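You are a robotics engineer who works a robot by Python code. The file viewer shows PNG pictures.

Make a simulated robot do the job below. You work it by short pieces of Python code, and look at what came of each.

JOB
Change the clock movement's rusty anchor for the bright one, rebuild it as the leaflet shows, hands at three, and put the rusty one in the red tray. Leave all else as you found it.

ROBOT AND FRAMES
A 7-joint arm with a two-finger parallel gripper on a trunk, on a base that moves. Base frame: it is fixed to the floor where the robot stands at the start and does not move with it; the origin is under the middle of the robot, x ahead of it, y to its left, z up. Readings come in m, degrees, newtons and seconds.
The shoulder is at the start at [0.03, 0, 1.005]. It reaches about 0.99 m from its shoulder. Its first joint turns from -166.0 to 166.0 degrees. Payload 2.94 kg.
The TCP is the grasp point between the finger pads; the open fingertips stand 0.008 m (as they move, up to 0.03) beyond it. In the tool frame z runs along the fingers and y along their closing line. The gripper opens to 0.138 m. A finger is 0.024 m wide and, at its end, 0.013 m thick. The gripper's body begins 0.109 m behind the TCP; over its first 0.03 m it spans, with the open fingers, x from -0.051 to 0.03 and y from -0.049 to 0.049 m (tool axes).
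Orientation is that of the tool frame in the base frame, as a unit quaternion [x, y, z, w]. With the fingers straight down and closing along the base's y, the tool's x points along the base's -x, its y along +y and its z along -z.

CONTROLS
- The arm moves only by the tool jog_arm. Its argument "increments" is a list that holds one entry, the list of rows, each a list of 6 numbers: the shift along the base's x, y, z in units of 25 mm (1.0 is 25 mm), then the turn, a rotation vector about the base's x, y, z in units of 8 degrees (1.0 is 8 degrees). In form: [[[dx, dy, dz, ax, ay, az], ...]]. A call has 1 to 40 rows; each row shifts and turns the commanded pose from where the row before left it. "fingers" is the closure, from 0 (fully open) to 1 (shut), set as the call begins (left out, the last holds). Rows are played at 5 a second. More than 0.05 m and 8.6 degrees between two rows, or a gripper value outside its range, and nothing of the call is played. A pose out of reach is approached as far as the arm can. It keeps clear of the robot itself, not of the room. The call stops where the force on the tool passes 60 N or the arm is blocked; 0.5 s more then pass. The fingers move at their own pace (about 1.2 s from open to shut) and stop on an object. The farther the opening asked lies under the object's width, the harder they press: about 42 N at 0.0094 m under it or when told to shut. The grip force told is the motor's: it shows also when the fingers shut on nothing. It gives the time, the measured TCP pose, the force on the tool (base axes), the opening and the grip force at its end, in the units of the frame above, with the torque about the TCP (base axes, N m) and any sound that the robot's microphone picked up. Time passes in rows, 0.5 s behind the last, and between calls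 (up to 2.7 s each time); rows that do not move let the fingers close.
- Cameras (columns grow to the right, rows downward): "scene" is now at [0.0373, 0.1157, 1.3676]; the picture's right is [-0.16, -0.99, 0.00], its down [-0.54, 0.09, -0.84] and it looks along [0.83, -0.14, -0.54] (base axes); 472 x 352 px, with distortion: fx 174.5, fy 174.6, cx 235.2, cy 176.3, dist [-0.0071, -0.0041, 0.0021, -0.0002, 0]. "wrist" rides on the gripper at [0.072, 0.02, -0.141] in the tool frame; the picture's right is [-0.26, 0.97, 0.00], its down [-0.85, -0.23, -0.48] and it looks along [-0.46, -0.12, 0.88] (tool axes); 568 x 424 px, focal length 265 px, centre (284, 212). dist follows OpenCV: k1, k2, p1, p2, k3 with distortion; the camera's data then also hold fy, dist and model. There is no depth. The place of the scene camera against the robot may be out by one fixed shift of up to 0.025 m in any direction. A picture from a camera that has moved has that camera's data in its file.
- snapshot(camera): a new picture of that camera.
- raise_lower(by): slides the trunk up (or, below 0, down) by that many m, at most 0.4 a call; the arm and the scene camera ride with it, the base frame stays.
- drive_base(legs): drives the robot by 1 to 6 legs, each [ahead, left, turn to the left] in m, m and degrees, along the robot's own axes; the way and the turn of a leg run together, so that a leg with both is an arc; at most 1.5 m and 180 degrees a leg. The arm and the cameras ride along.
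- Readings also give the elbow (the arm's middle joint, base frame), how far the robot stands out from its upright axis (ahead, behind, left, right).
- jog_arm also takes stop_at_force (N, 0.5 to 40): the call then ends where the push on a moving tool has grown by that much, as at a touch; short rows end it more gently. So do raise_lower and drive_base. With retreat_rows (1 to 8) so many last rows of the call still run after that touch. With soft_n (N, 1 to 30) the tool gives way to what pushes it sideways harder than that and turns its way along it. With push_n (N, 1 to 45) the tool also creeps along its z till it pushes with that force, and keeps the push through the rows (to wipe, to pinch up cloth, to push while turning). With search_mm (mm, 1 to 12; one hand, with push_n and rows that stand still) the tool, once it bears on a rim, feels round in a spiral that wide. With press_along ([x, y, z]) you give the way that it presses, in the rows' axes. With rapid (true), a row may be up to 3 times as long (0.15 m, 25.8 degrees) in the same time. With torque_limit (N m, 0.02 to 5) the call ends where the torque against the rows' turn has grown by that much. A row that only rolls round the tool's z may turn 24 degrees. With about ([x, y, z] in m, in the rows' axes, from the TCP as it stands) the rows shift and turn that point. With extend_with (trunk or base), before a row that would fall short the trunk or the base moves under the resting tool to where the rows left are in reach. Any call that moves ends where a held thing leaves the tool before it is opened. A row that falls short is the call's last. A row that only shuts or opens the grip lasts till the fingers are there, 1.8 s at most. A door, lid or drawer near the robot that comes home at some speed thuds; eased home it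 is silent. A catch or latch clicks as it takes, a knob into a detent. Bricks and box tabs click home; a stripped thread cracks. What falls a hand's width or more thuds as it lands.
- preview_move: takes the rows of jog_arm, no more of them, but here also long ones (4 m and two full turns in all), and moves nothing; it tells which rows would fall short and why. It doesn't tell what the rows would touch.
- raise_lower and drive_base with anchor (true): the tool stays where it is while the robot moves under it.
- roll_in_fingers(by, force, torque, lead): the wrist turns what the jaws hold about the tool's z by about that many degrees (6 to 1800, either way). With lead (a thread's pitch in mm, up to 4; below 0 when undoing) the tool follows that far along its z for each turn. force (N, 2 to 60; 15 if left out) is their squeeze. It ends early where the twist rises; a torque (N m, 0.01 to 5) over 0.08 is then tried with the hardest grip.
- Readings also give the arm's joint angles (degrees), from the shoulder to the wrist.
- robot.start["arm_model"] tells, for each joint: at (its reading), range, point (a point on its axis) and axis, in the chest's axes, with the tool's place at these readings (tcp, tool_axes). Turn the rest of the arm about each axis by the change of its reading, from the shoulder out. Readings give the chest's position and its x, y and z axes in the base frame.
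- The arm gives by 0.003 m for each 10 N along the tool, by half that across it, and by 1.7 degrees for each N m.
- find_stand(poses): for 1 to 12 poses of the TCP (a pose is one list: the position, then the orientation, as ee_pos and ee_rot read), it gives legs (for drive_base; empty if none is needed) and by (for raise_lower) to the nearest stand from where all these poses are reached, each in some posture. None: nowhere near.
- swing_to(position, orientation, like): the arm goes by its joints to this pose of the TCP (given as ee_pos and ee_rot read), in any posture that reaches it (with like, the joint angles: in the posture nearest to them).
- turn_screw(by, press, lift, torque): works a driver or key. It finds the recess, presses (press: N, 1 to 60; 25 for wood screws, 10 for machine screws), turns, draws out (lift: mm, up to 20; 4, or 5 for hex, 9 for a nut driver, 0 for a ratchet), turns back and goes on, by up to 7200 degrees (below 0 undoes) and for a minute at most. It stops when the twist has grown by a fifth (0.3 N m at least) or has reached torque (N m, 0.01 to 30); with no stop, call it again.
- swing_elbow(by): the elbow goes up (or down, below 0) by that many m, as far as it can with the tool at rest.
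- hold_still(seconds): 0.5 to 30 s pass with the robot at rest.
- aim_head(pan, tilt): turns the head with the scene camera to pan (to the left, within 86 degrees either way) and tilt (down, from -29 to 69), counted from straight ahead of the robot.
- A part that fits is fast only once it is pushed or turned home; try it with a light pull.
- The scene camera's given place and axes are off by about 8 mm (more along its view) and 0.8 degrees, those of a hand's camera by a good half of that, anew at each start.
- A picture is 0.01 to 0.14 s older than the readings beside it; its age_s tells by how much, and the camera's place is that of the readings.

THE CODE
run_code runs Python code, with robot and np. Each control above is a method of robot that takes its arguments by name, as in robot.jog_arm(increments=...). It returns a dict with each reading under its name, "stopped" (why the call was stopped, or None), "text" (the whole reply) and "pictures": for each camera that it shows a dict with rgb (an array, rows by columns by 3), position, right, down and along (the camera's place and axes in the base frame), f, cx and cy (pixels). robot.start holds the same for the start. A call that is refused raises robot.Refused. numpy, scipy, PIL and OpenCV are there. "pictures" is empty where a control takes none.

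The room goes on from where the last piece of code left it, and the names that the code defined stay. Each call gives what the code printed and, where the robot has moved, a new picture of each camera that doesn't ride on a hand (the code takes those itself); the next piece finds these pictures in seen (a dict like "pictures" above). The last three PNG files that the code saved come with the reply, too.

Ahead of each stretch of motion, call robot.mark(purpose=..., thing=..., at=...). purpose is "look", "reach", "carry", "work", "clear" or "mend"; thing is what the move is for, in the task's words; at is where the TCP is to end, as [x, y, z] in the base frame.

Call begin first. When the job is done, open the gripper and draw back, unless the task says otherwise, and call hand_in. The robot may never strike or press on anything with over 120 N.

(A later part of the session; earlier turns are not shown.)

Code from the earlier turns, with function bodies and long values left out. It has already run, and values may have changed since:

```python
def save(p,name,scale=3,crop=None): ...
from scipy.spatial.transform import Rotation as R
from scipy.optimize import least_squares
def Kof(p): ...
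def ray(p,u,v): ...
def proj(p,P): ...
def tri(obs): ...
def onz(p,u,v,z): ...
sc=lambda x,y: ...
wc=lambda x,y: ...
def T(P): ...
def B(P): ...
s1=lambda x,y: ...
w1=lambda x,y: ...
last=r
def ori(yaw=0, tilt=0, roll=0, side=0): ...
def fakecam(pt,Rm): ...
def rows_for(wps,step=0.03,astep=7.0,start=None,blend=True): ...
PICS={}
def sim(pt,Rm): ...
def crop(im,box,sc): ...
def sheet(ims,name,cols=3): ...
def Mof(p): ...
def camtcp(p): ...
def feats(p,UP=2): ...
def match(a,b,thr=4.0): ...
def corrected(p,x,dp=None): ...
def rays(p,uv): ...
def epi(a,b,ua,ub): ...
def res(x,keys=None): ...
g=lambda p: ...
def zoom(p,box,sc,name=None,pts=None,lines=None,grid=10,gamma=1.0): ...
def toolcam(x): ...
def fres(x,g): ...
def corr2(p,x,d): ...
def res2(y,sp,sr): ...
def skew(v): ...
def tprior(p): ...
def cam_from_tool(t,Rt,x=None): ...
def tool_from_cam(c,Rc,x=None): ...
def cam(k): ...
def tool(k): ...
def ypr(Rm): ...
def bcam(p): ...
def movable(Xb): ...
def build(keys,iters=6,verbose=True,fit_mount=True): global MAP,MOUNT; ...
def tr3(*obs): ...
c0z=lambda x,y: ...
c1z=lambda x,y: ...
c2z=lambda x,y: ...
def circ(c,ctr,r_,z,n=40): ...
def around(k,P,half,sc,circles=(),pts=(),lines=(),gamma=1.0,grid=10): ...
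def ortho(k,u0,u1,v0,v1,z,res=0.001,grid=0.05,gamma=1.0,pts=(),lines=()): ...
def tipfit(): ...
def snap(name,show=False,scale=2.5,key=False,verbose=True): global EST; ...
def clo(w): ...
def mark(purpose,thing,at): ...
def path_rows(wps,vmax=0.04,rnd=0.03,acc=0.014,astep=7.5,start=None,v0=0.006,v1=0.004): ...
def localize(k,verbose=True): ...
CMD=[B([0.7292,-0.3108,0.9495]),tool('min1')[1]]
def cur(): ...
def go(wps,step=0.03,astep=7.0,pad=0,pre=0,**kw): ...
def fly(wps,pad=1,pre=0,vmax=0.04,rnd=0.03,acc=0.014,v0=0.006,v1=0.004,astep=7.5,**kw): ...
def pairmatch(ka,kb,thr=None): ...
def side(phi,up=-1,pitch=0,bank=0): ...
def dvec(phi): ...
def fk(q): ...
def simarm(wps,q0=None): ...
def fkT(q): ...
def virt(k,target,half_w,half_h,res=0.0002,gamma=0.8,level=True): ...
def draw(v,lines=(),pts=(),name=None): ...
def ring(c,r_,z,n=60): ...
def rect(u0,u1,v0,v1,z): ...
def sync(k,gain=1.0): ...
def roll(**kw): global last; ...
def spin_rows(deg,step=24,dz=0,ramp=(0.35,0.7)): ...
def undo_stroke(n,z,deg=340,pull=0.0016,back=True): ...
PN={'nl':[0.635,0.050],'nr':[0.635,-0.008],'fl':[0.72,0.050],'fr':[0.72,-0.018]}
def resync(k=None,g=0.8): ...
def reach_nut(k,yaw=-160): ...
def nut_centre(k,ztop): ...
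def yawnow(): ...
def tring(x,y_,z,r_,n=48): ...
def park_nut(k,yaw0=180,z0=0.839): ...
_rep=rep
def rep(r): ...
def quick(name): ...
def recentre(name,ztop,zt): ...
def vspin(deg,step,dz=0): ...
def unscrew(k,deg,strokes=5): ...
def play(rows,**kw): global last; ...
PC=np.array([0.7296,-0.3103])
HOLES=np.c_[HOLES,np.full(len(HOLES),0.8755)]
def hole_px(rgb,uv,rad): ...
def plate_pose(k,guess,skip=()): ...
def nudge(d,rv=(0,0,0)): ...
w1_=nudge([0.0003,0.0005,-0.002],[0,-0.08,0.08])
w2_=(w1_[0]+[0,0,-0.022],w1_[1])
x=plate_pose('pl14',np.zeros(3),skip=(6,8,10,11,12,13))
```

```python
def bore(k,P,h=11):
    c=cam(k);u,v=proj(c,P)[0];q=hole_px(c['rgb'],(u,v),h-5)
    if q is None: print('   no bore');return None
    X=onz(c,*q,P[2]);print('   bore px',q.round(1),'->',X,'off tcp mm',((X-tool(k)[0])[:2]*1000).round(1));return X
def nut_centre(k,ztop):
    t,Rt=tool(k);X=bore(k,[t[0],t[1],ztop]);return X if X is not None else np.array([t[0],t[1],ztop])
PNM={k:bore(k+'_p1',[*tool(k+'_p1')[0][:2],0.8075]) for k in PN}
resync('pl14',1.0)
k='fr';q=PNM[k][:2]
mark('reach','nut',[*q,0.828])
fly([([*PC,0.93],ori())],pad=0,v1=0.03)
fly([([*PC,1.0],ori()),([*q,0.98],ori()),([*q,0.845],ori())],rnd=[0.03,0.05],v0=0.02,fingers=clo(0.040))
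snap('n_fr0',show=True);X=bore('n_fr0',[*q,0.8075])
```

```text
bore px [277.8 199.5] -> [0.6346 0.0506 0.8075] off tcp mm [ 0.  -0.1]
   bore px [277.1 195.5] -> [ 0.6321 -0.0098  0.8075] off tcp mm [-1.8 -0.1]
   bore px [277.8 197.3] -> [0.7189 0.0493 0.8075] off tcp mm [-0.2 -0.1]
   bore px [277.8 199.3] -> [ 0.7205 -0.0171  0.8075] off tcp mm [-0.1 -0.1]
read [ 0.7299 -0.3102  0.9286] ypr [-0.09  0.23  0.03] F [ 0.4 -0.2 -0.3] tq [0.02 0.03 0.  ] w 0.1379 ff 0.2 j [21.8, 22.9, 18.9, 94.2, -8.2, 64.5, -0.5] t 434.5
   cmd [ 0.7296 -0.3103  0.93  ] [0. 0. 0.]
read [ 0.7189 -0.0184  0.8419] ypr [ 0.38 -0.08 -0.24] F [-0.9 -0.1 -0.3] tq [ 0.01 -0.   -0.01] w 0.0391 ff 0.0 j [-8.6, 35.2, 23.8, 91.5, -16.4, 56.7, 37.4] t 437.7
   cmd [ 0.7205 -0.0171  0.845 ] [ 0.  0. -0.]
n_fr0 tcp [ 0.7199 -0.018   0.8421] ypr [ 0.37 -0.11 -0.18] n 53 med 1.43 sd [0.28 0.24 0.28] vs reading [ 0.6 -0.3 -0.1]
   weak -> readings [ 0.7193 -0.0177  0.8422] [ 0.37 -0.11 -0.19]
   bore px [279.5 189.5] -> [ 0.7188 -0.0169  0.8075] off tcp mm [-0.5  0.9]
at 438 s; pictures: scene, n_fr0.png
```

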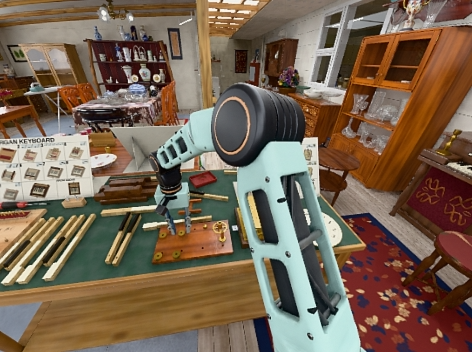

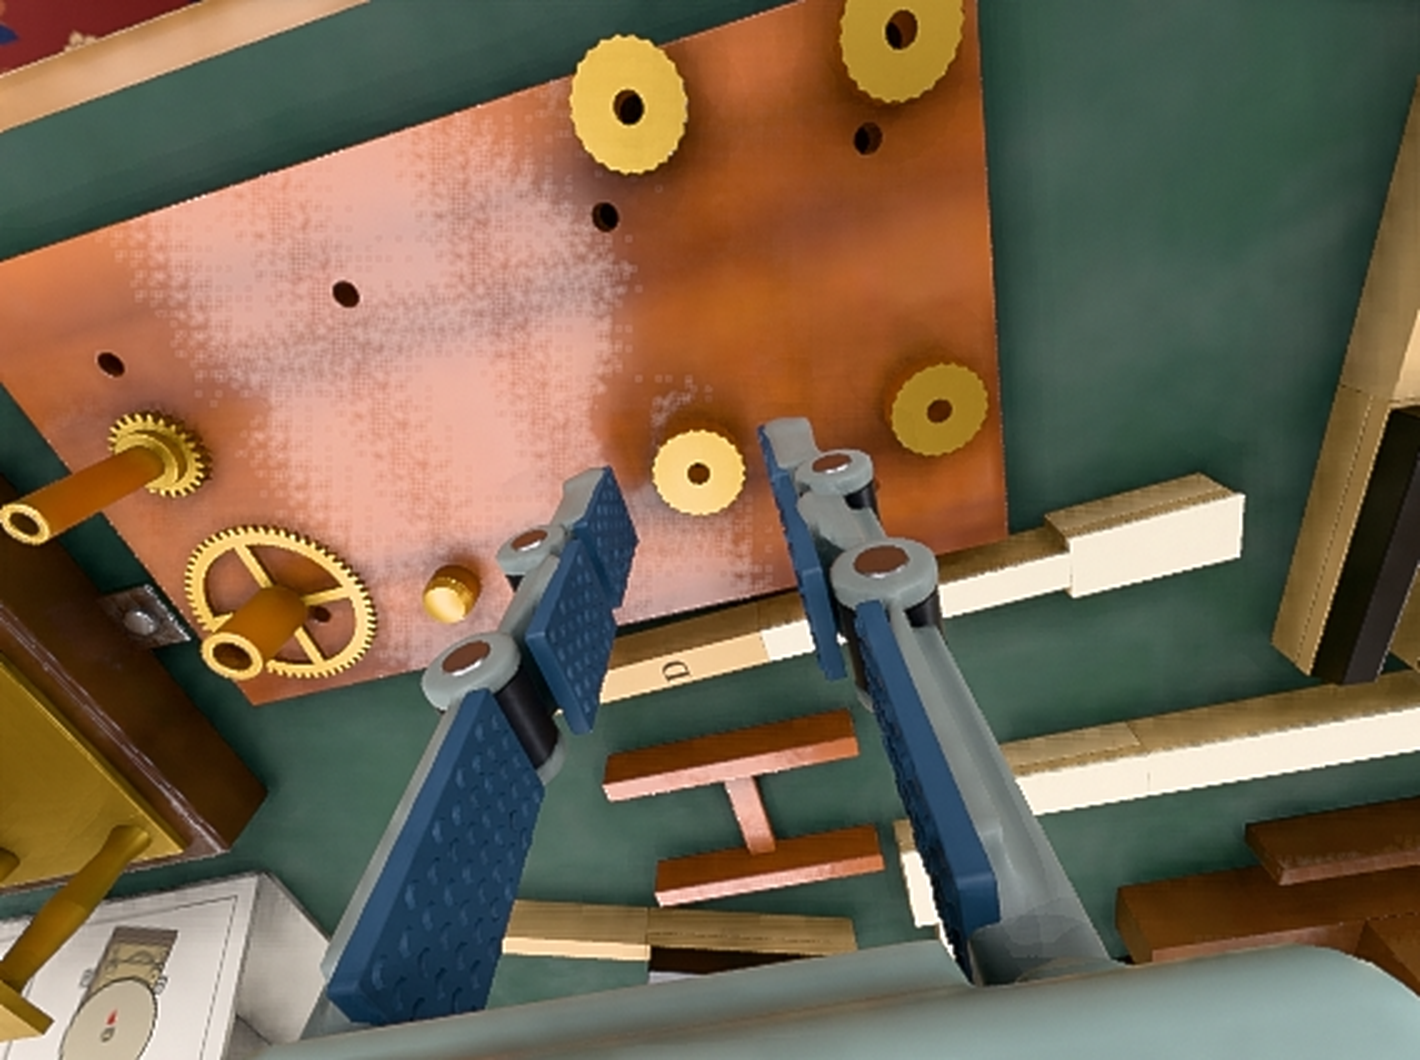

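```python
PLATE_SHIFT=np.array([-0.0002,0.0007,0])
STUD={'nl':np.array([0.6577,-0.2580]),'nr':np.array([0.6574,-0.3620]),'fl':np.array([0.8019,-0.2583]),'fr':np.array([0.8015,-0.3624])}
YAW0={'nl':180,'nr':168,'fl':180,'fr':174}
def loc_holes(k):
    p=PICS[k];t0,R0_=tprior(p);c0_,Rc0=cam_from_tool(t0,R0_);H=HOLES[[0,1,2,3,4,5,7,8,9]]+PLATE_SHIFT
    def mk(x):
        q=dict(p);q['c']=c0_+x[:3];q['Rc']=R.from_rotvec(x[3:])*Rc0;return q
    x=np.zeros(6)
    for it in range(2):
        uv=proj(cam(mk(x)),H);obs=[(i,hole_px(p['rgb'],uv[i],5)) for i in range(len(H))];obs=[(i,q) for i,q in obs if q is not None and np.linalg.norm(q-uv[i])<3.5]
        if len(obs)<2: print('   few holes');p['c'],p['Rc']=c0_,Rc0;return
        I=[i for i,_ in obs];Q=np.array([q for _,q in obs])
        so=least_squares(lambda x:np.r_[(proj(cam(mk(x)),H[I])-Q).ravel()/0.4,x[:3]/0.0006,x[3:]/0.001],x,loss='soft_l1',x_scale=0.001);x=so.x
    q=mk(x);p['c'],p['Rc']=q['c'],q['Rc'];print('   holes',len(I),'res',np.abs(so.fun[:-6]*0.4).mean().round(2),'tcp',tool(k)[0],'vs reading',((tool(k)[0]-T(t0))*1000).round(1))
def pick_nut(k,X):
    resync('n_%s0'%k,1.0)
    fly([([X[0],X[1],0.8278],ori())],vmax=0.008,pad=0)
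    go([],pad=2,fingers=clo(0.019))
    quick('n_%s1'%k);t=tool('n_%s1'%k)[0];bore('n_%s1'%k,[t[0],t[1],t[2]-0.0203])
def carry_nut(k):
    n=STUD[k];q=T(CMD[0])[:2];y0=YAW0[k];zt=0.965 if k=='nl' else 0.995;mark('carry','nut',[*n,0.913])
    fly([([*q,0.93],ori(12)),([*(n+q)/2,zt],ori(y0/2)),([*n,zt],ori(y0-15)),([*n,0.924],ori(y0))],rnd=[0.04,0.05,0.02],astep=8.4,pad=2)
    nm='n_%s2'%k;snap(nm);loc_holes(nm);t,Rt=tool(nm);Xb=bore(nm,[t[0],t[1],t[2]-0.0203])
    bot=Xb+T(Rt.apply([0,0,0.0125]));print('   nut bottom',bot,'stud - nut mm',((n-bot[:2])*1000).round(1));return n-bot[:2]
pick_nut('fr',X);d=carry_nut('fr')
save(PICS['n_fr2'],'a.png',2)
```

```text
read [ 0.7198 -0.0171  0.8289] ypr [-0.09  0.23  0.03] F [ 0.5 -0.1  1. ] tq [ 0.01  0.02 -0.01] w 0.0391 ff 0.0 j [-8.9, 36.6, 23.4, 91.6, -16.5, 55.6, 38.0] t 438.7
   cmd [ 0.7188 -0.0169  0.8278] [-0.  0.  0.]
read [ 0.7198 -0.0172  0.8289] ypr [-0.09  0.23  0.03] F [-0.1  1.1 -0.5] tq [-0.01  0.    0.  ] w 0.0254 ff 24.7 j [-8.9, 36.6, 23.4, 91.6, -16.5, 55.6, 38.0] t 439.9
    ['mean force: [-0.4, 0.12, -0.12]']
   cmd [ 0.7188 -0.0169  0.8278] [-0.  0.  0.]
   bore px [277.9 198.4] -> [ 0.7189 -0.0176  0.8087] off tcp mm [-0.8  0.1]
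read [ 0.8022 -0.3618  0.9239] ypr [173.78   0.31   0.37] F [ 0.  -0.5  0.9] tq [ 0.03 -0.01 -0.01] w 0.0254 ff 24.7 j [43.0, 45.3, 55.7, 75.0, -37.3, 78.1, -161.9] t 445.2
    ['mean force: [0.24, 0.0, -0.2]']
   cmd [ 0.8015 -0.3624  0.924 ] [174.   0.   0.]
n_fr2 tcp [ 0.8022 -0.3613  0.9248] ypr [173.83   0.32   0.41] n 104 med 1.25 sd [0.1  0.12 0.23] vs reading [-0.6  0.1  0.2]
   weak -> readings [ 0.8028 -0.3614  0.9246] [173.78   0.33   0.39]
   holes 4 res 0.39 tcp [ 0.8024 -0.3614  0.9252] vs reading [-0.4 -0.   0.6]
   bore px [280.6 202.5] -> [ 0.7998 -0.3623  0.9049] off tcp mm [-2.6 -0.9]
   nut bottom [ 0.7999 -0.3624  0.8924] stud - nut mm [1.6 0. ]
at 445 s; pictures: scene, a.png
```

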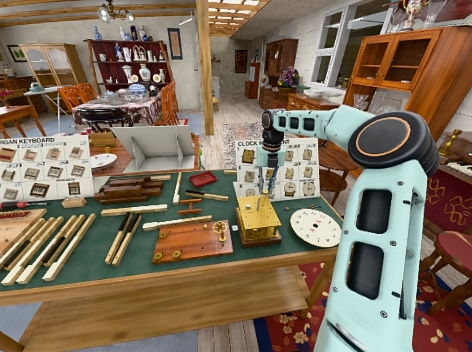

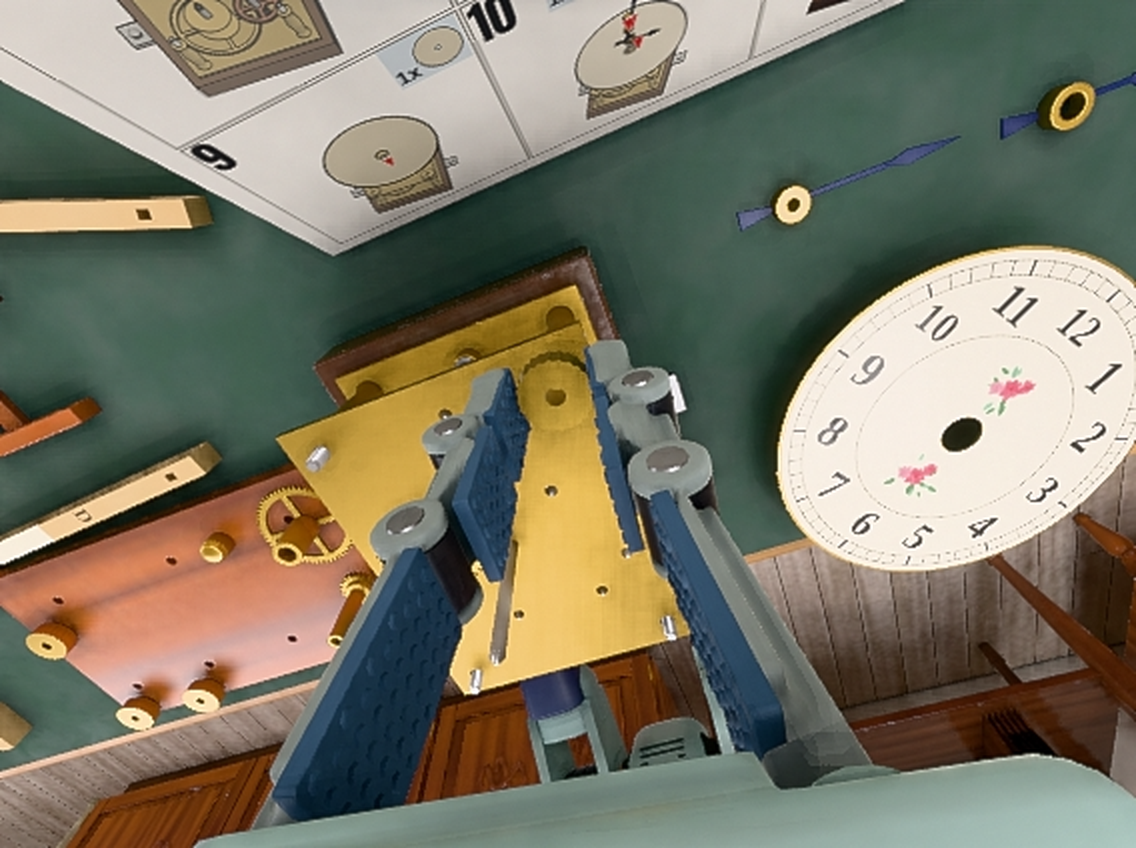

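```python
def inhand(k):
    """nut's bottom centre in the tool frame, from the picture at the pick"""
    t,Rt=tool('n_%s1'%k);X=bore('n_%s1'%k,[t[0],t[1],0.8075]);return Rt.inv().apply(B(X-[0,0,0.0125]-t))
def set_on(k):
    nm='n_%s2'%k;t,Rt=tool(nm);h=inhand(k);print('   in hand mm',(h*1000).round(1))
    CMD[0],CMD[1]=B(t),R.concatenate([Rt,Rt,Rt,CMD[1]]).mean();Q=ori(YAW0[k]);tgt=np.array([*STUD[k],0.8755])-T(Q.apply(h));print('   tcp when home',tgt)
    go([([*tgt[:2],t[2]-0.002],Q),([*tgt[:2],tgt[2]+0.0005],Q)],step=0.0012,stop_at_force=3)
    quick('n_%s3'%k);print('   nut bottom above plate mm',round((tool('n_%s3'%k)[0][2]-tgt[2])*1000,1),tool('n_%s3'%k)[0]);return tgt
def carry_nut(k):
    n=STUD[k];q=T(CMD[0])[:2];y0=YAW0[k];zt=0.965 if k=='nl' else 0.995;mark('carry','nut',[*n,0.913])
    fly([([*q,0.93],ori(12)),([*(n+q)/2,zt],ori(y0/2)),([*n,zt],ori(y0-15)),([*n,0.924],ori(y0))],rnd=[0.04,0.05,0.02],astep=8.4,pad=2)
    nm='n_%s2'%k;snap(nm,verbose=False);loc_holes(nm)
HOME={'fr':set_on('fr')}
zoom(PICS['n_fr3'],(235,155,325,245),9,'a.png')
```

```text
bore px [277.9 198.4] -> [ 0.7194 -0.0178  0.8075] off tcp mm [-0.3 -0.1]
   in hand mm [ 0.1 -0.1 34. ]
   tcp when home [ 0.8014 -0.3624  0.9095]
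read [ 0.8011 -0.3632  0.9119] ypr [173.78  -0.1   -0.12] F [-0.4 -0.1 -0.2] tq [ 0.    0.   -0.01] w 0.0254 ff 24.5 j [43.2, 46.2, 55.3, 75.6, -37.3, 77.1, -161.9] t 448.5
    ["stopped in row 14: the force on the tool changed by as much as was asked; the commanded pose now lies on the row's line, as far along as the tool got"]
   cmd [ 0.8014 -0.3624  0.9119] [174.   0.   0.]
   nut bottom above plate mm 3.2 [ 0.8017 -0.3627  0.9126]
at 448 s; pictures: scene, a.png
```

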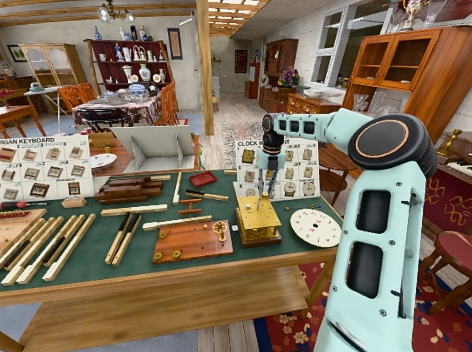

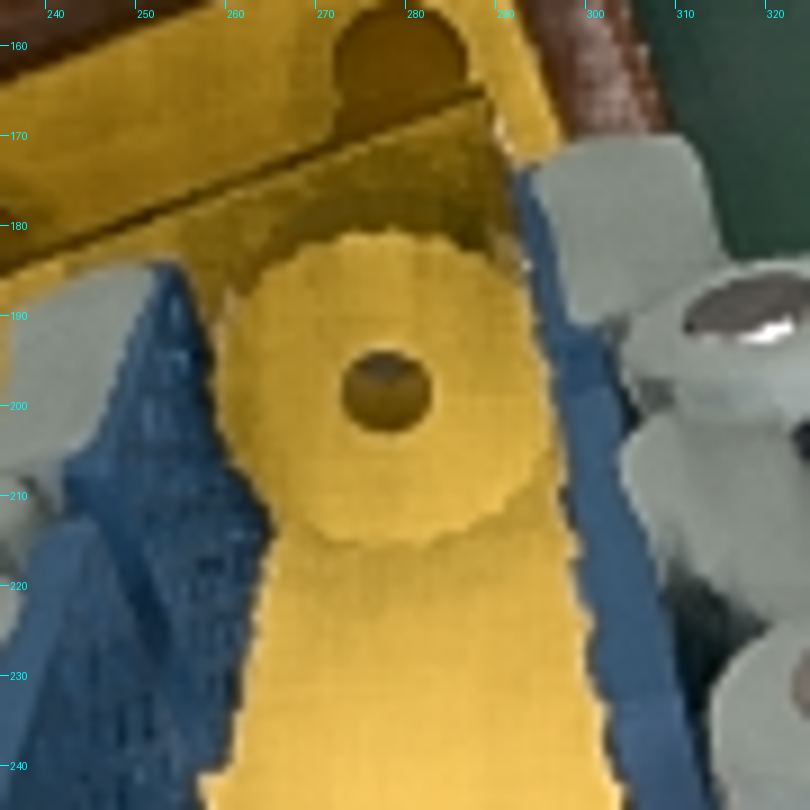

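```python
PITCH=0.0008
def nut_centre(k,ztop):
    t,Rt=tool(k);X=bore(k,[t[0],t[1],ztop]);return X if X is not None else np.array([t[0],t[1],ztop])
def recentre(name,ztop,zt,n=None):
    quick(name);t,Rt=tool(name);P=nut_centre(name,ztop)
    ax=t+T(Rt.apply([0,0,0.02]));off=(P-ax)[:2]
    if n is not None and np.linalg.norm(P[:2]-n)>0.002: print('   bore not trusted');off=(n-ax[:2])*0.7
    CMD[0],CMD[1]=B(t),Rt;y_=ypr(Rt)[0]
    rv=(ori(y_)*Rt.inv()).as_rotvec(degrees=True)*0.6
    return [float(x) for x in np.r_[B([*(off*0.8),(zt-t[2])*0.8])/0.025,rv/8]]
GAP={};TOT={}
def screw_stroke(k,deg,step,first=False,tq=0.25,w=0.0205):
    if first: pre=[];press=0.001;kw={}
    else:
        back=(YAW0[k]-yawnow())%360
        if back<5: back+=360
        play([[0.]*6]+spin_rows(back,23.5),fingers=clo(0.040))
        row=recentre('n_%s_s%d'%(k,TOT[k]),0.888+GAP[k],0.9083+GAP[k],STUD[k]);press=0.0003;kw=dict(fingers=clo(w))
        if np.linalg.norm(row[:3])>0.06: play([row]);pre=[[0.]*6]
        else: pre=[row,[0.]*6]
    y0=yawnow();r_=play(pre+spin_rows(-deg,step,dz=-min(GAP[k],PITCH*deg/360)-press)+[[0.]*6]*2,torque_limit=tq,**kw)
    turned=(y0-ypr(R.from_quat(r_['ee_rot']))[0])%360;TOT[k]+=int(turned);GAP[k]=max(0,GAP[k]-PITCH*turned/360)
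    print('  turned',round(turned),'total',TOT[k],T(r_['ee_pos']),'F',T(r_['contact_force']).round(1),'tq',r_['torque'][2],'w',r_['grip_width'],r_['finger_force'],'j7',r_['joint angles'][6]);return bool(r_['stopped'])
VERB=False;k='fr';GAP[k]=0.0032;TOT[k]=0
mark('work','far right nut',[*STUD[k],0.9083])
for i in range(3):
    if screw_stroke(k,345,18,first=(i==0)): break
quick('tmp')
sheet([zoom(PICS[n_],(258,180,298,220),10) for n_ in [x for x in PICS if x.startswith('n_fr_s')]+['tmp','fr0']],'a.png',4)
```

```text
turned 345 total 344 [ 0.8022 -0.3631  0.9109] F [2.6 2.3 2.1] tq 0.01 w 0.024 23.6 j7 152.8
   bore px [277.5 200.3] -> [ 0.8014 -0.3631  0.8904] off tcp mm [-0.5  0.6]
  turned 345 total 689 [ 0.7991 -0.3625  0.9084] F [0.4 0.2 0.1] tq -0.04 w 0.0258 22.5 j7 152.2
   bore px [278.7 200.6] -> [ 0.8012 -0.3627  0.8897] off tcp mm [-0.2 -0.4]
  turned 345 total 1034 [ 0.7989 -0.3632  0.9088] F [-3.4 -0.2  0.1] tq 0.02 w 0.0241 15.5 j7 152.7
at 473 s; pictures: scene, a.png
```

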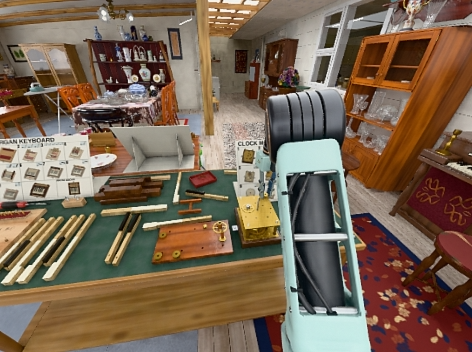

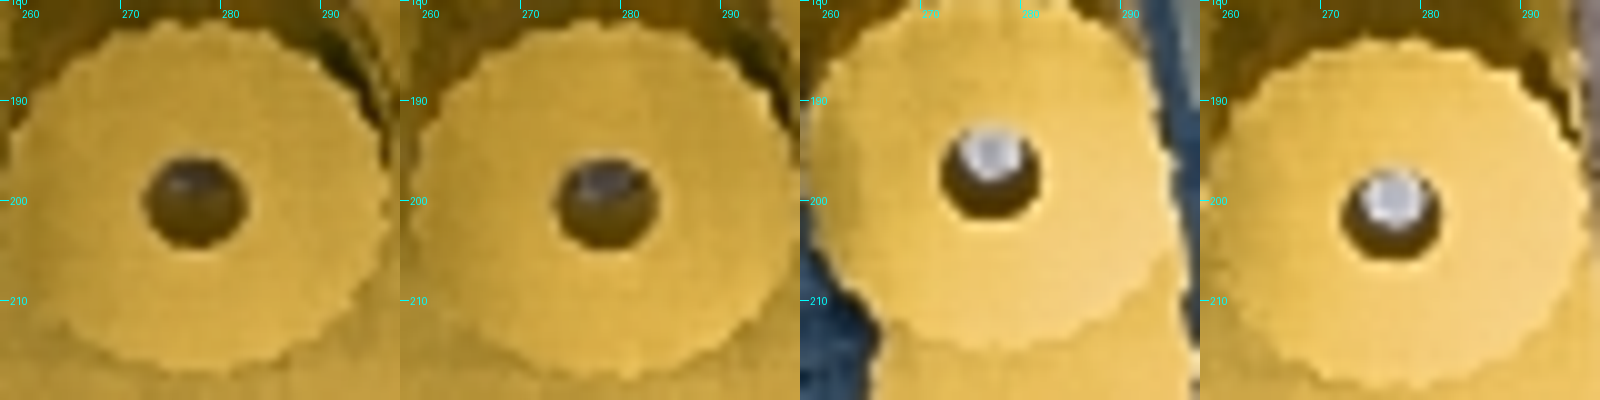

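```python
for i in range(2):
    st=screw_stroke(k,345,11)
    if st: break
quick('tmp');print(last['text'])
sheet([zoom(PICS[n_],(258,180,298,220),10) for n_ in ['tmp','fr0']],'a.png',4)
```

```text
bore px [277.1 200.8] -> [ 0.8018 -0.3622  0.8889] off tcp mm [-0.1  0.6]
  turned 345 total 1379 [ 0.8017 -0.3631  0.907 ] F [ 2.8 -1.7  0.2] tq 0.06 w 0.0256 21.8 j7 153.1
   bore px [277.9 197.1] -> [ 0.8017 -0.3637  0.8881] off tcp mm [ 1.1 -0.3]
  turned 345 total 1724 [ 0.8024 -0.363   0.908 ] F [ 0.8  0.5 -0.3] tq 0.03 w 0.0256 21.0 j7 152.8
time: 497.0
ee_pos: [0.8735, -0.1125, 0.908]
ee_rot: [0.974, 0.225, -0.001, -0.001]
contact_force: [0.6, 0.7, -0.3]
mean force: [0.46, 0.19, -0.12]
torque: [-0.01, 0.0, 0.03]
grip_width: 0.0256
finger_force: 21.0
joint angles: [1.3, 36.2, -16.5, 76.0, 10.5, 69.3, 152.8]
elbow: [0.5352, -0.1127, 1.2711]
joints allow a turn about the tool's z of: [40.0, -360.0]
trunk travel left (down, up): [-0.222, 0.232]
robot x, y, heading: [0.2719, -0.1787, 17.2]
stands out: [0.691, 0.283, 0.283, 0.283]
chest position: [0.2728, -0.1779, 1.0032]
chest axes: [[0.9552, 0.2961, 0.0], [-0.2961, 0.9552, 0.0], [0.0001, 0.0, 1.0]]
head pan, tilt: [-9.4, 32.9]
at 497 s; pictures: scene, a.png
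```

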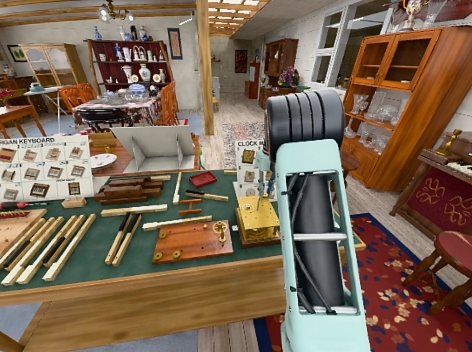

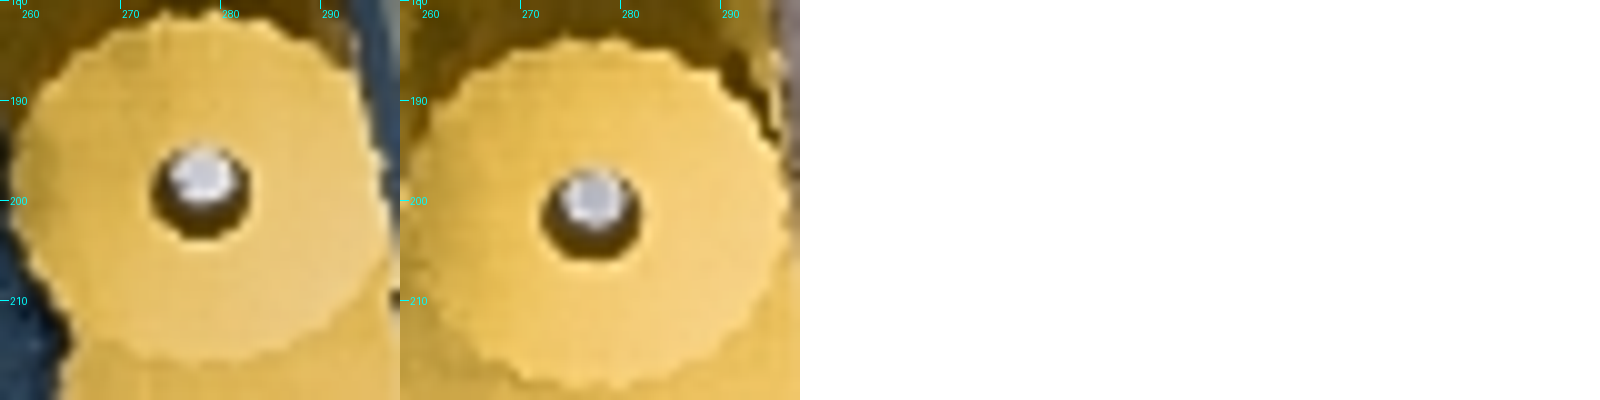

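```python
quick('t0');r_=play(spin_rows(-22,2.5,ramp=())+[[0.]*6]*0,torque_limit=0.1);_rep(r_);quick('t1')
sheet([zoom(PICS[n_],(252,172,302,222),15,gamma=1.3) for n_ in ['t0','t1']],'a.png',2)
```

```text
read [ 0.8024 -0.3631  0.9078] ypr [176.1    0.03  -0.23] F [-0.1 -0.1  0.6] tq [-0.01  0.02 -0.06] w 0.0241 ff 16.1 j [-0.5, 36.6, -19.4, 76.1, 12.4, 69.4, 164.4] t 499.2
    ['stopped in row 7: the torque grew by the amount asked; the commanded pose is now the measured one']
read [ 0.8024 -0.3631  0.9078] ypr [176.1    0.03  -0.23] F [-0.1 -0.1  0.6] tq [-0.01  0.02 -0.06] w 0.0241 ff 16.1 j [-0.5, 36.6, -19.4, 76.1, 12.4, 69.4, 164.4] t 499.2
    ['stopped in row 7: the torque grew by the amount asked; the commanded pose is now the measured one']
at 499 s; pictures: scene, a.png
```

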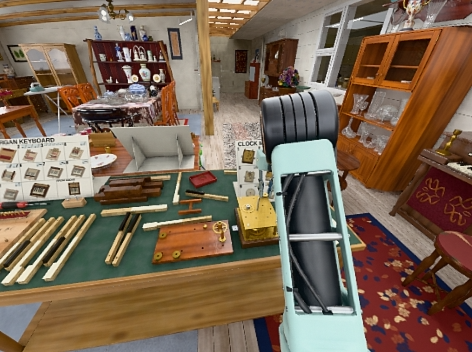

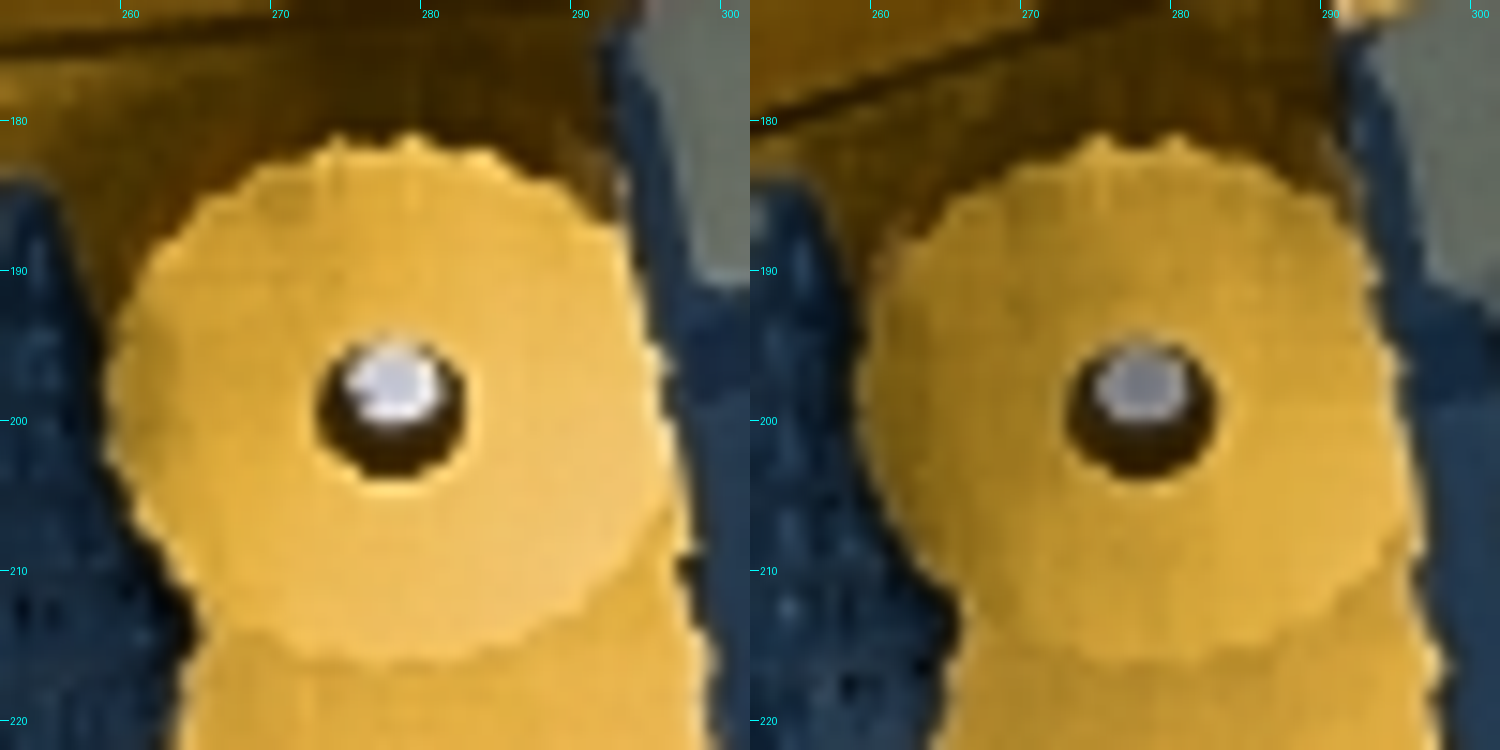

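```python
play([[0.]*6]+spin_rows(60,20),fingers=clo(0.038))
row=recentre('tmp',0.888,0.9083,STUD[k])
play([row,[0.]*6,[0.]*6],fingers=1.0);quick('t0');print(last['grip_width'],last['finger_force'],last['torque']);y0=ypr(R.from_quat(last['ee_rot']))[0]
r_=play(spin_rows(-50,2.5,ramp=()),torque_limit=0.3);_rep(r_);quick('t1');print('turned',(y0-ypr(R.from_quat(last['ee_rot']))[0])%360)
sheet([zoom(PICS[n_],(252,172,302,222),15,gamma=1.3) for n_ in ['t0','t1']],'a.png',2)
```

```text
bore px [278.6 199.6] -> [ 0.8021 -0.3626  0.888 ] off tcp mm [-0.1 -0.5]
0.0256 39.5 [0.0, 0.0, 0.01]
read [ 0.8022 -0.363   0.9078] ypr [-140.03    0.05   -0.1 ] F [-0.8  0.9  0.4] tq [ 0.01  0.02 -0.18] w 0.0238 ff 42.0 j [4.5, 35.7, -11.5, 76.2, 7.4, 68.7, 123.8] t 504.2
    ['stopped in row 9: the torque grew by the amount asked; the commanded pose is now the measured one']
read [ 0.8022 -0.363   0.9078] ypr [-140.03    0.05   -0.1 ] F [-0.8  0.9  0.4] tq [ 0.01  0.02 -0.18] w 0.0238 ff 42.0 j [4.5, 35.7, -11.5, 76.2, 7.4, 68.7, 123.8] t 504.2
    ['stopped in row 9: the torque grew by the amount asked; the commanded pose is now the measured one']
turned 16.44520107131696
at 504 s; pictures: scene, a.png
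```

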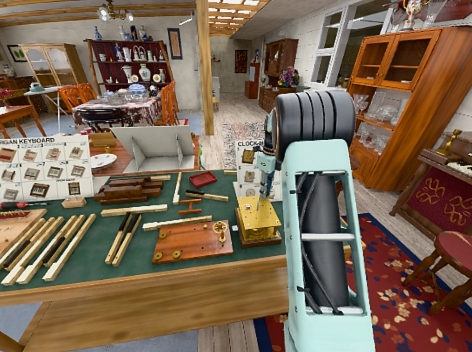

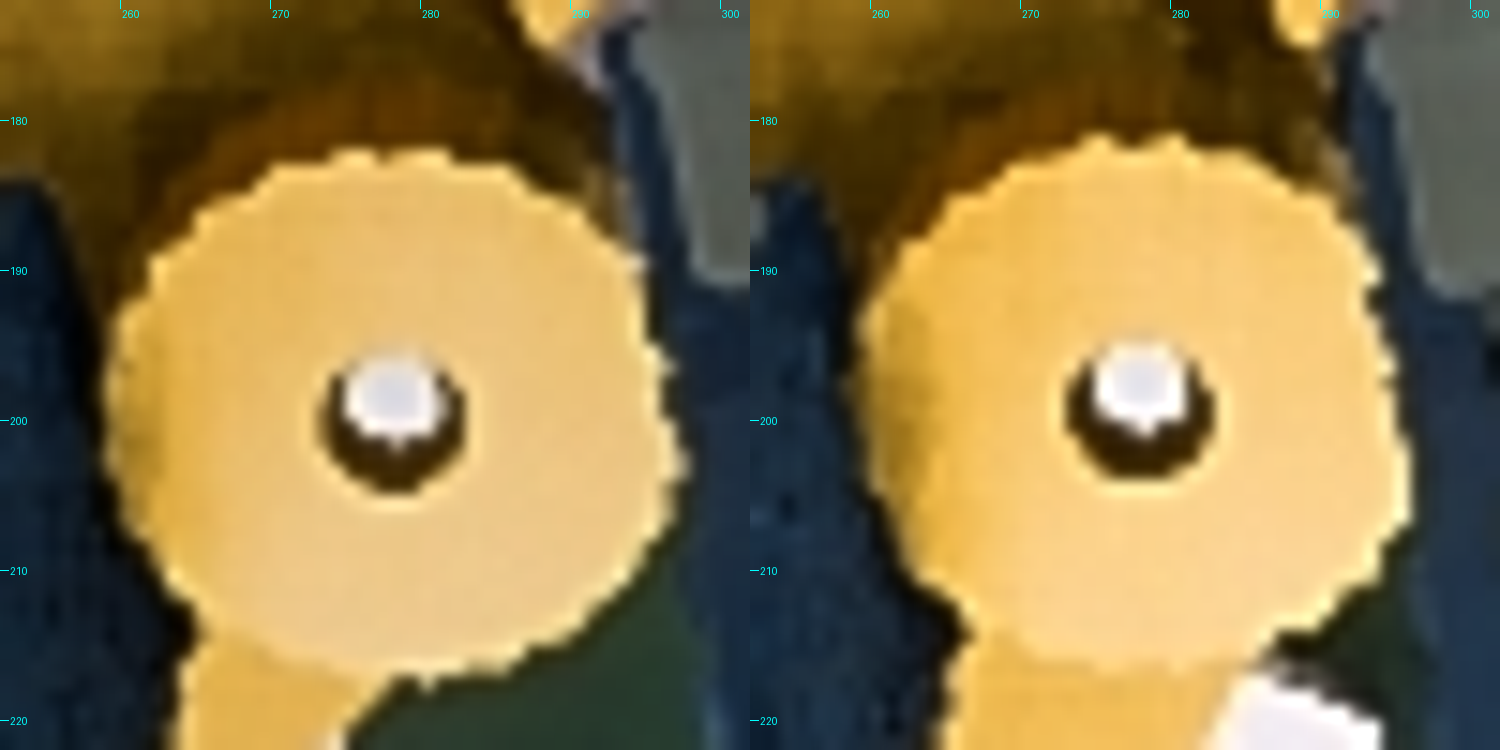

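```python
import inspect
_rep(last)
print(CMD)
print(PNM, STUD, YAW0, GAP, TOT)
```

```text
read [ 0.8022 -0.363   0.9078] ypr [-140.03    0.05   -0.1 ] F [-0.8  0.9  0.4] tq [ 0.01  0.02 -0.18] w 0.0238 ff 42.0 j [4.5, 35.7, -11.5, 76.2, 7.4, 68.7, 123.8] t 504.2
    ['stopped in row 9: the torque grew by the amount asked; the commanded pose is now the measured one']
[array([ 0.8733, -0.1126,  0.9078]), Rotation.from_matrix(array([[ 0.545 ,  0.8384, -0.001 ],
                            [ 0.8384, -0.545 ,  0.0018],
                            [ 0.001 , -0.0018, -1.    ]]))]
{'nl': array([0.6346, 0.0506, 0.8075]), 'nr': array([ 0.6321, -0.0098,  0.8075]), 'fl': array([0.7189, 0.0493, 0.8075]), 'fr': array([ 0.7205, -0.0171,  0.8075])} {'nl': array([ 0.6577, -0.258 ]), 'nr': array([ 0.6574, -0.362 ]), 'fl': array([ 0.8019, -0.2583]), 'fr': array([ 0.8015, -0.3624])} {'nl': 180, 'nr': 168, 'fl': 180, 'fr': 174} {'fr': 0} {'fr': 1724}
at 504 s; pictures: none, as the robot has not moved
```

```python
VERB=False
q=PNM['nl'][:2]
mark('clear','nut',[0.802,-0.363,0.97])
go([],pad=1,fingers=clo(0.040)); resync(None,1.0)
p=T(CMD[0])
mark('reach','nut',[*q,0.828])
fly([([p[0],p[1],0.995],ori(-135)),([0.72,-0.16,0.995],ori(-65)),([*q,0.93],ori(-3)),([*q,0.845],ori())],rnd=[0.03,0.05,0.04],astep=8.4,pad=2)
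_rep(last)
snap('n_nl0');X=bore('n_nl0',[*q,0.8075])
around('n_nl0',[*q,0.8075],60,6,pts=[X]).save('a.png')
```

```text
read [0.6333 0.0498 0.8446] ypr [ 0.13  0.26 -0.19] F [-0.6  0.4  1.4] tq [ 0.02 -0.02  0.01] w 0.0394 ff 0.0 j [-21.2, 29.4, 20.6, 99.9, -12.4, 53.3, 47.0] t 509.6
    ['mean force: [0.03, -0.23, -0.22]']
n_nl0 tcp [0.6328 0.0501 0.8446] ypr [ 0.07  0.29 -0.19] n 156 med 0.34 sd [0.44 0.29 0.34] vs reading [-0.4 -0.1  0.2]
   weak -> readings [0.6332 0.0501 0.8444] [ 0.14  0.26 -0.2 ]
   bore px [278.9 191.3] -> [0.6345 0.0499 0.8075] off tcp mm [ 1.3 -0.2]
at 510 s; pictures: scene, a.png
```

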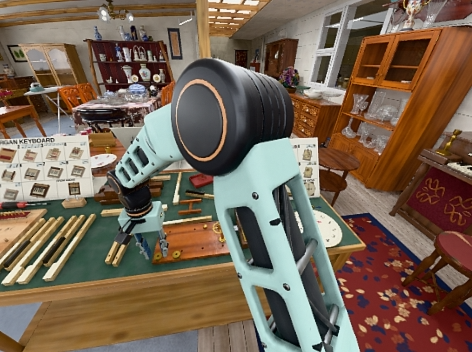

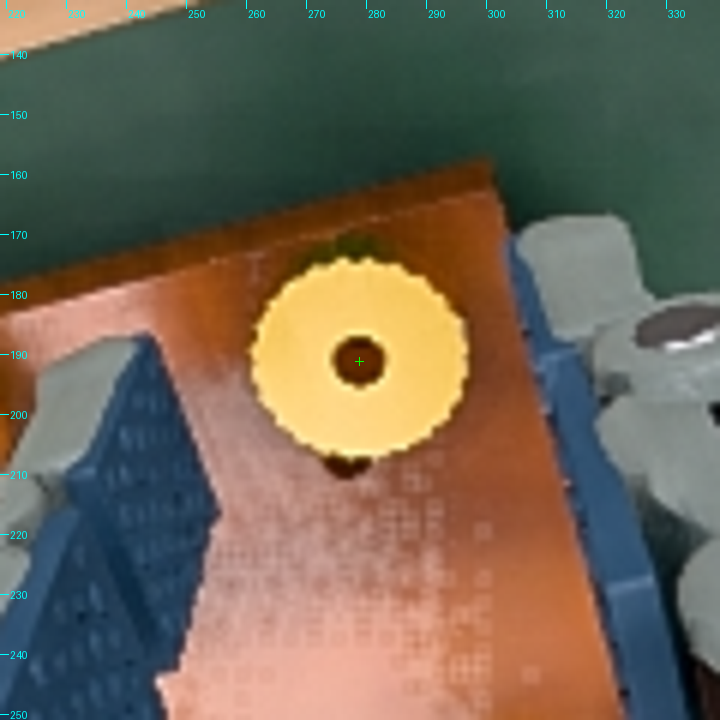

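```python
k='nl'
pick_nut(k,X); _rep(last)
print((inhand(k)*1000).round(1))
carry_nut(k); _rep(last)
a=around('n_nl1',[*X[:2],0.8075],60,5);b=around('n_nl2',[*STUD[k],0.89],70,5,pts=[[*STUD[k],0.8755]])
sheet([a,b],'a.png',2)
```

```text
bore px [277.8 198.4] -> [0.6336 0.0506 0.8081] off tcp mm [-0.6  0.2]
read [0.6347 0.0498 0.8283] ypr [ 0.02 -0.26  0.19] F [0.7 0.2 0. ] tq [-0.01  0.01 -0.02] w 0.0238 ff 22.5 j [-21.4, 30.5, 20.1, 101.1, -13.1, 50.3, 47.4] t 511.5
    ['mean force: [0.09, -0.17, 0.07]']
   bore px [277.8 198.4] -> [0.6339 0.0505 0.8075] off tcp mm [-0.4  0.1]
[ 0.5 -0.1 33.4]
   holes 5 res 0.11 tcp [ 0.6575 -0.2571  0.9256] vs reading [-1.4  0.5  0. ]
read [ 0.658  -0.2576  0.9251] ypr [179.91  -0.16   0.32] F [ 0.4 -0.1 -0.7] tq [ 0.01 -0.01 -0.01] w 0.0238 ff 21.4 j [35.4, 13.7, 39.1, 110.1, -10.3, 59.8, -171.6] t 517.0
    ['mean force: [0.21, -0.09, -0.25]']
at 517 s; pictures: scene, a.png
```

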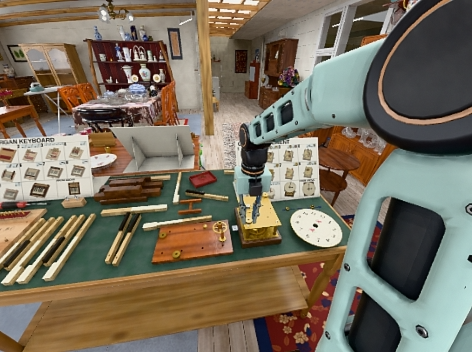

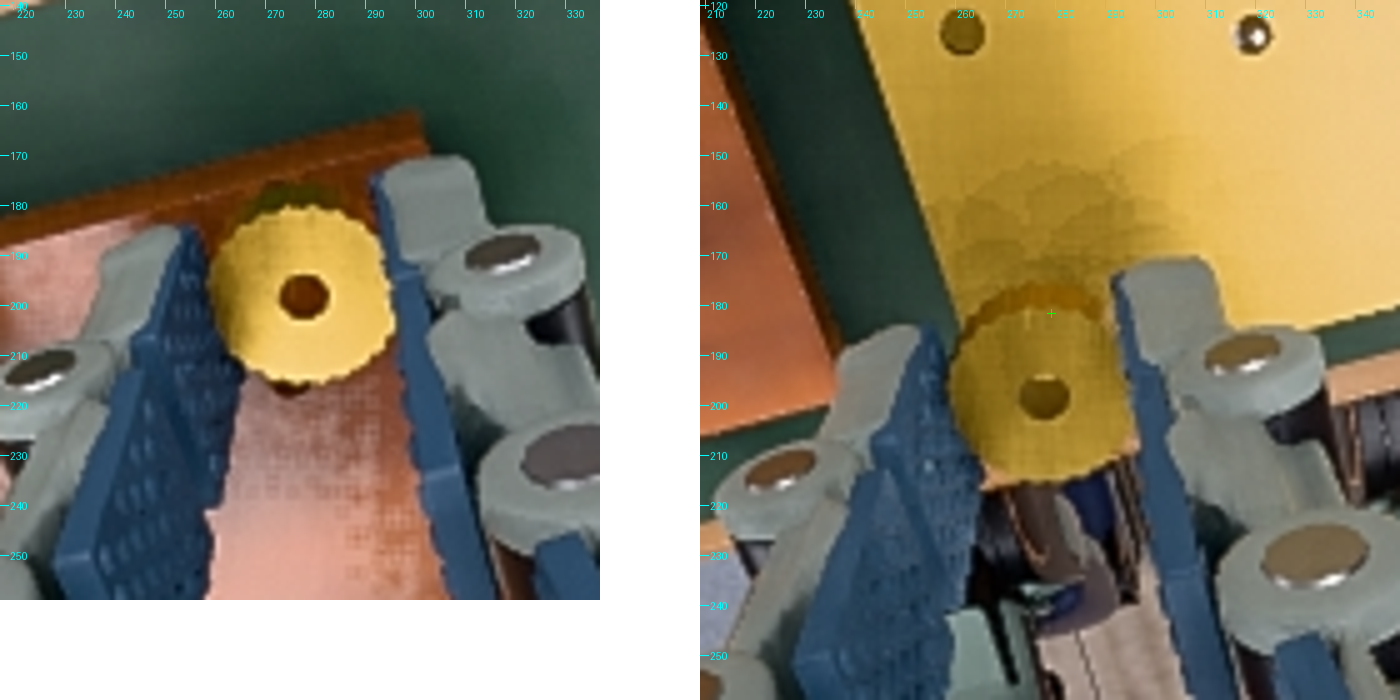

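```python
tgt=set_on(k); _rep(last)
b=around('n_nl3',[*STUD[k],0.89],50,7,pts=[[*STUD[k],0.8755]]);b.save('a.png')
```

```text
bore px [277.8 198.4] -> [0.6339 0.0505 0.8075] off tcp mm [-0.4  0.1]
   in hand mm [ 0.5 -0.1 33.4]
   tcp when home [ 0.6572 -0.2581  0.9089]
read [ 0.6574 -0.257   0.912 ] ypr [179.91  -0.08  -0.24] F [-0.2 -0.   1. ] tq [0.01 0.02 0.03] w 0.0238 ff 21.9 j [35.4, 14.7, 38.8, 111.3, -10.6, 57.8, -171.5] t 519.9
    ["stopped in row 12: the force on the tool changed by as much as was asked; the commanded pose now lies on the row's line, as far along as the tool got"]
   nut bottom above plate mm 3.1 [ 0.6575 -0.2576  0.912 ]
read [ 0.6574 -0.257   0.912 ] ypr [179.91  -0.08  -0.24] F [-0.2 -0.   1. ] tq [0.01 0.02 0.03] w 0.0238 ff 21.9 j [35.4, 14.7, 38.8, 111.3, -10.6, 57.8, -171.5] t 519.9
    ["stopped in row 12: the force on the tool changed by as much as was asked; the commanded pose now lies on the row's line, as far along as the tool got"]
at 520 s; pictures: scene, a.png
```

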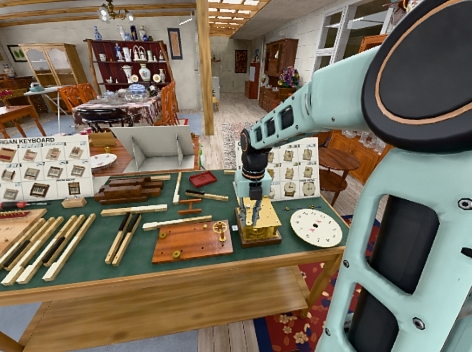

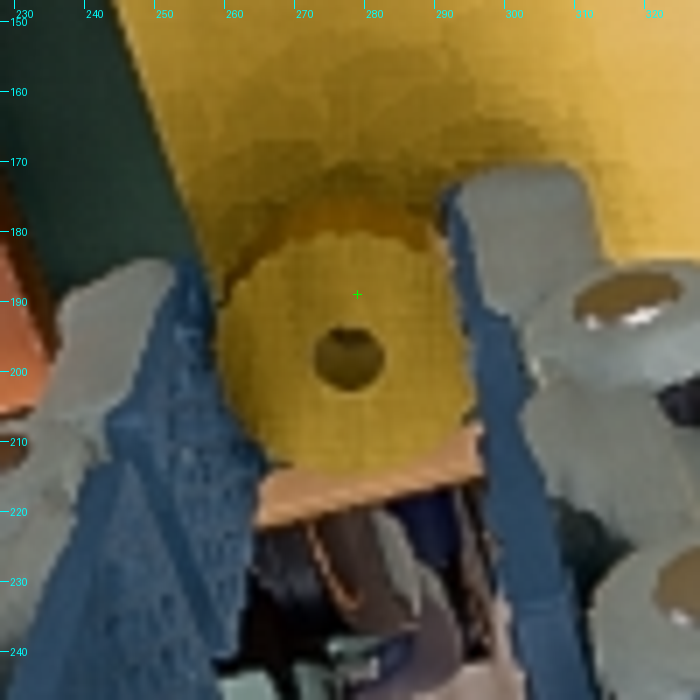

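```python
GAP[k]=0.0032;TOT[k]=0
mark('work','nut',[*STUD[k],0.9083])
s=screw_stroke(k,345,18,first=True)
if not s: s=screw_stroke(k,345,23)
print(s)
quick('x');around('x',[*STUD[k],0.89],50,7,pts=[[*STUD[k],0.8755]]).save('a.png')
```

```text
turned 345 total 345 [ 0.6574 -0.2579  0.911 ] F [1.2 2.1 1.7] tq 0.06 w 0.0238 21.2 j7 161.9
   bore px [276.1 199.2] -> [ 0.6591 -0.2574  0.8904] off tcp mm [0.5 1.1]
  turned 346 total 690 [ 0.658  -0.2577  0.9088] F [-2.3 -3.6  0.7] tq 0.03 w 0.0258 22.4 j7 161.7
False
at 533 s; pictures: scene, a.png
```

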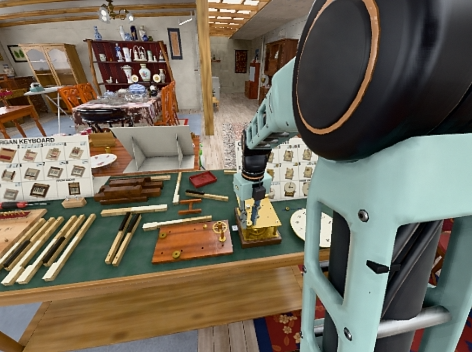

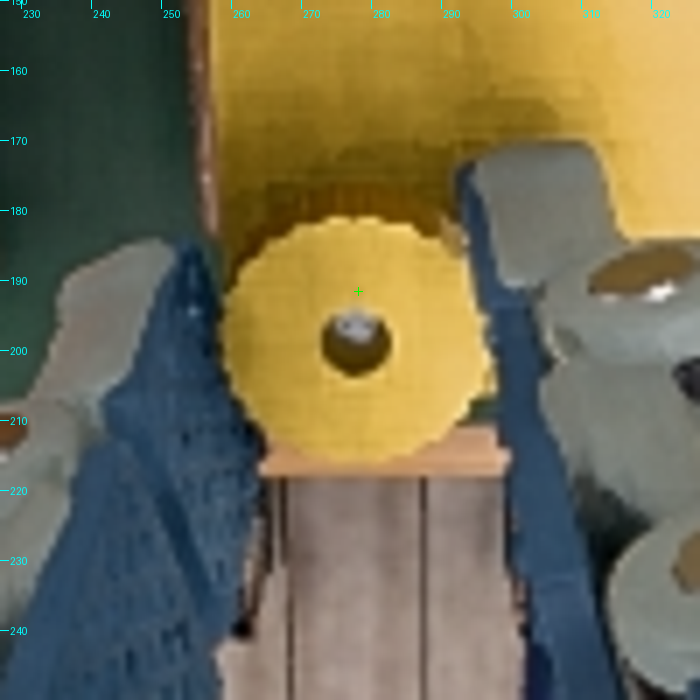

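```python
s=screw_stroke(k,345,23); _rep(last)
if not s:
    s=screw_stroke(k,345,10,tq=0.3,w=0.012); _rep(last)
print(s)
quick('x');around('x',[*STUD[k],0.89],50,7,pts=[[*STUD[k],0.8755]]).save('a.png')
```

```text
bore px [277.3 200.1] -> [ 0.6591 -0.2577  0.8897] off tcp mm [0.2 0.3]
  turned 346 total 1035 [ 0.6589 -0.258   0.9092] F [ 4.2 -0.   0.5] tq 0.06 w 0.0241 14.7 j7 162.5
read [ 0.6589 -0.258   0.9092] ypr [-166.04   -0.3    -0.2 ] F [ 4.2 -0.   0.5] tq [-0.03 -0.03  0.06] w 0.0241 ff 14.7 j [-7.2, 12.6, -9.7, 111.2, 2.5, 56.8, 162.5] t 541.8
    ['mean force: [2.76, 0.24, 0.07]']
   bore px [278.5 199.4] -> [ 0.659  -0.2579  0.8889] off tcp mm [ 0.1 -0.3]
Traceback (most recent call last):
  File "code100", line 3, in <module>
    s=screw_stroke(k,345,10,tq=0.3,w=0.012); _rep(last)
  File "code90", line 22, in screw_stroke
    y0=yawnow();r_=play(pre+spin_rows(-deg,step,dz=-min(GAP[k],PITCH*deg/360)-press)+[[0.]*6]*2,torque_limit=tq,**kw)
                   ~~~~^^^^^^^^^^^^^^^^^^^^^^^^^^^^^^^^^^^^^^^^^^^^^^^^^^^^^^^^^^^^^^^^^^^^^^^^^^^^^^^^^^^^^^^^^^^^^^
  File "code60", line 5, in play
    start=cur(); last=robot.jog_arm(increments=[rows],**kw); a=np.array(rows)
                      ~~~~~~~~~~~~~^^^^^^^^^^^^^^^^^^^^^^^^
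Refused: the rows must be a list of 1 to 40 entries
at 546 s; pictures: scene
```

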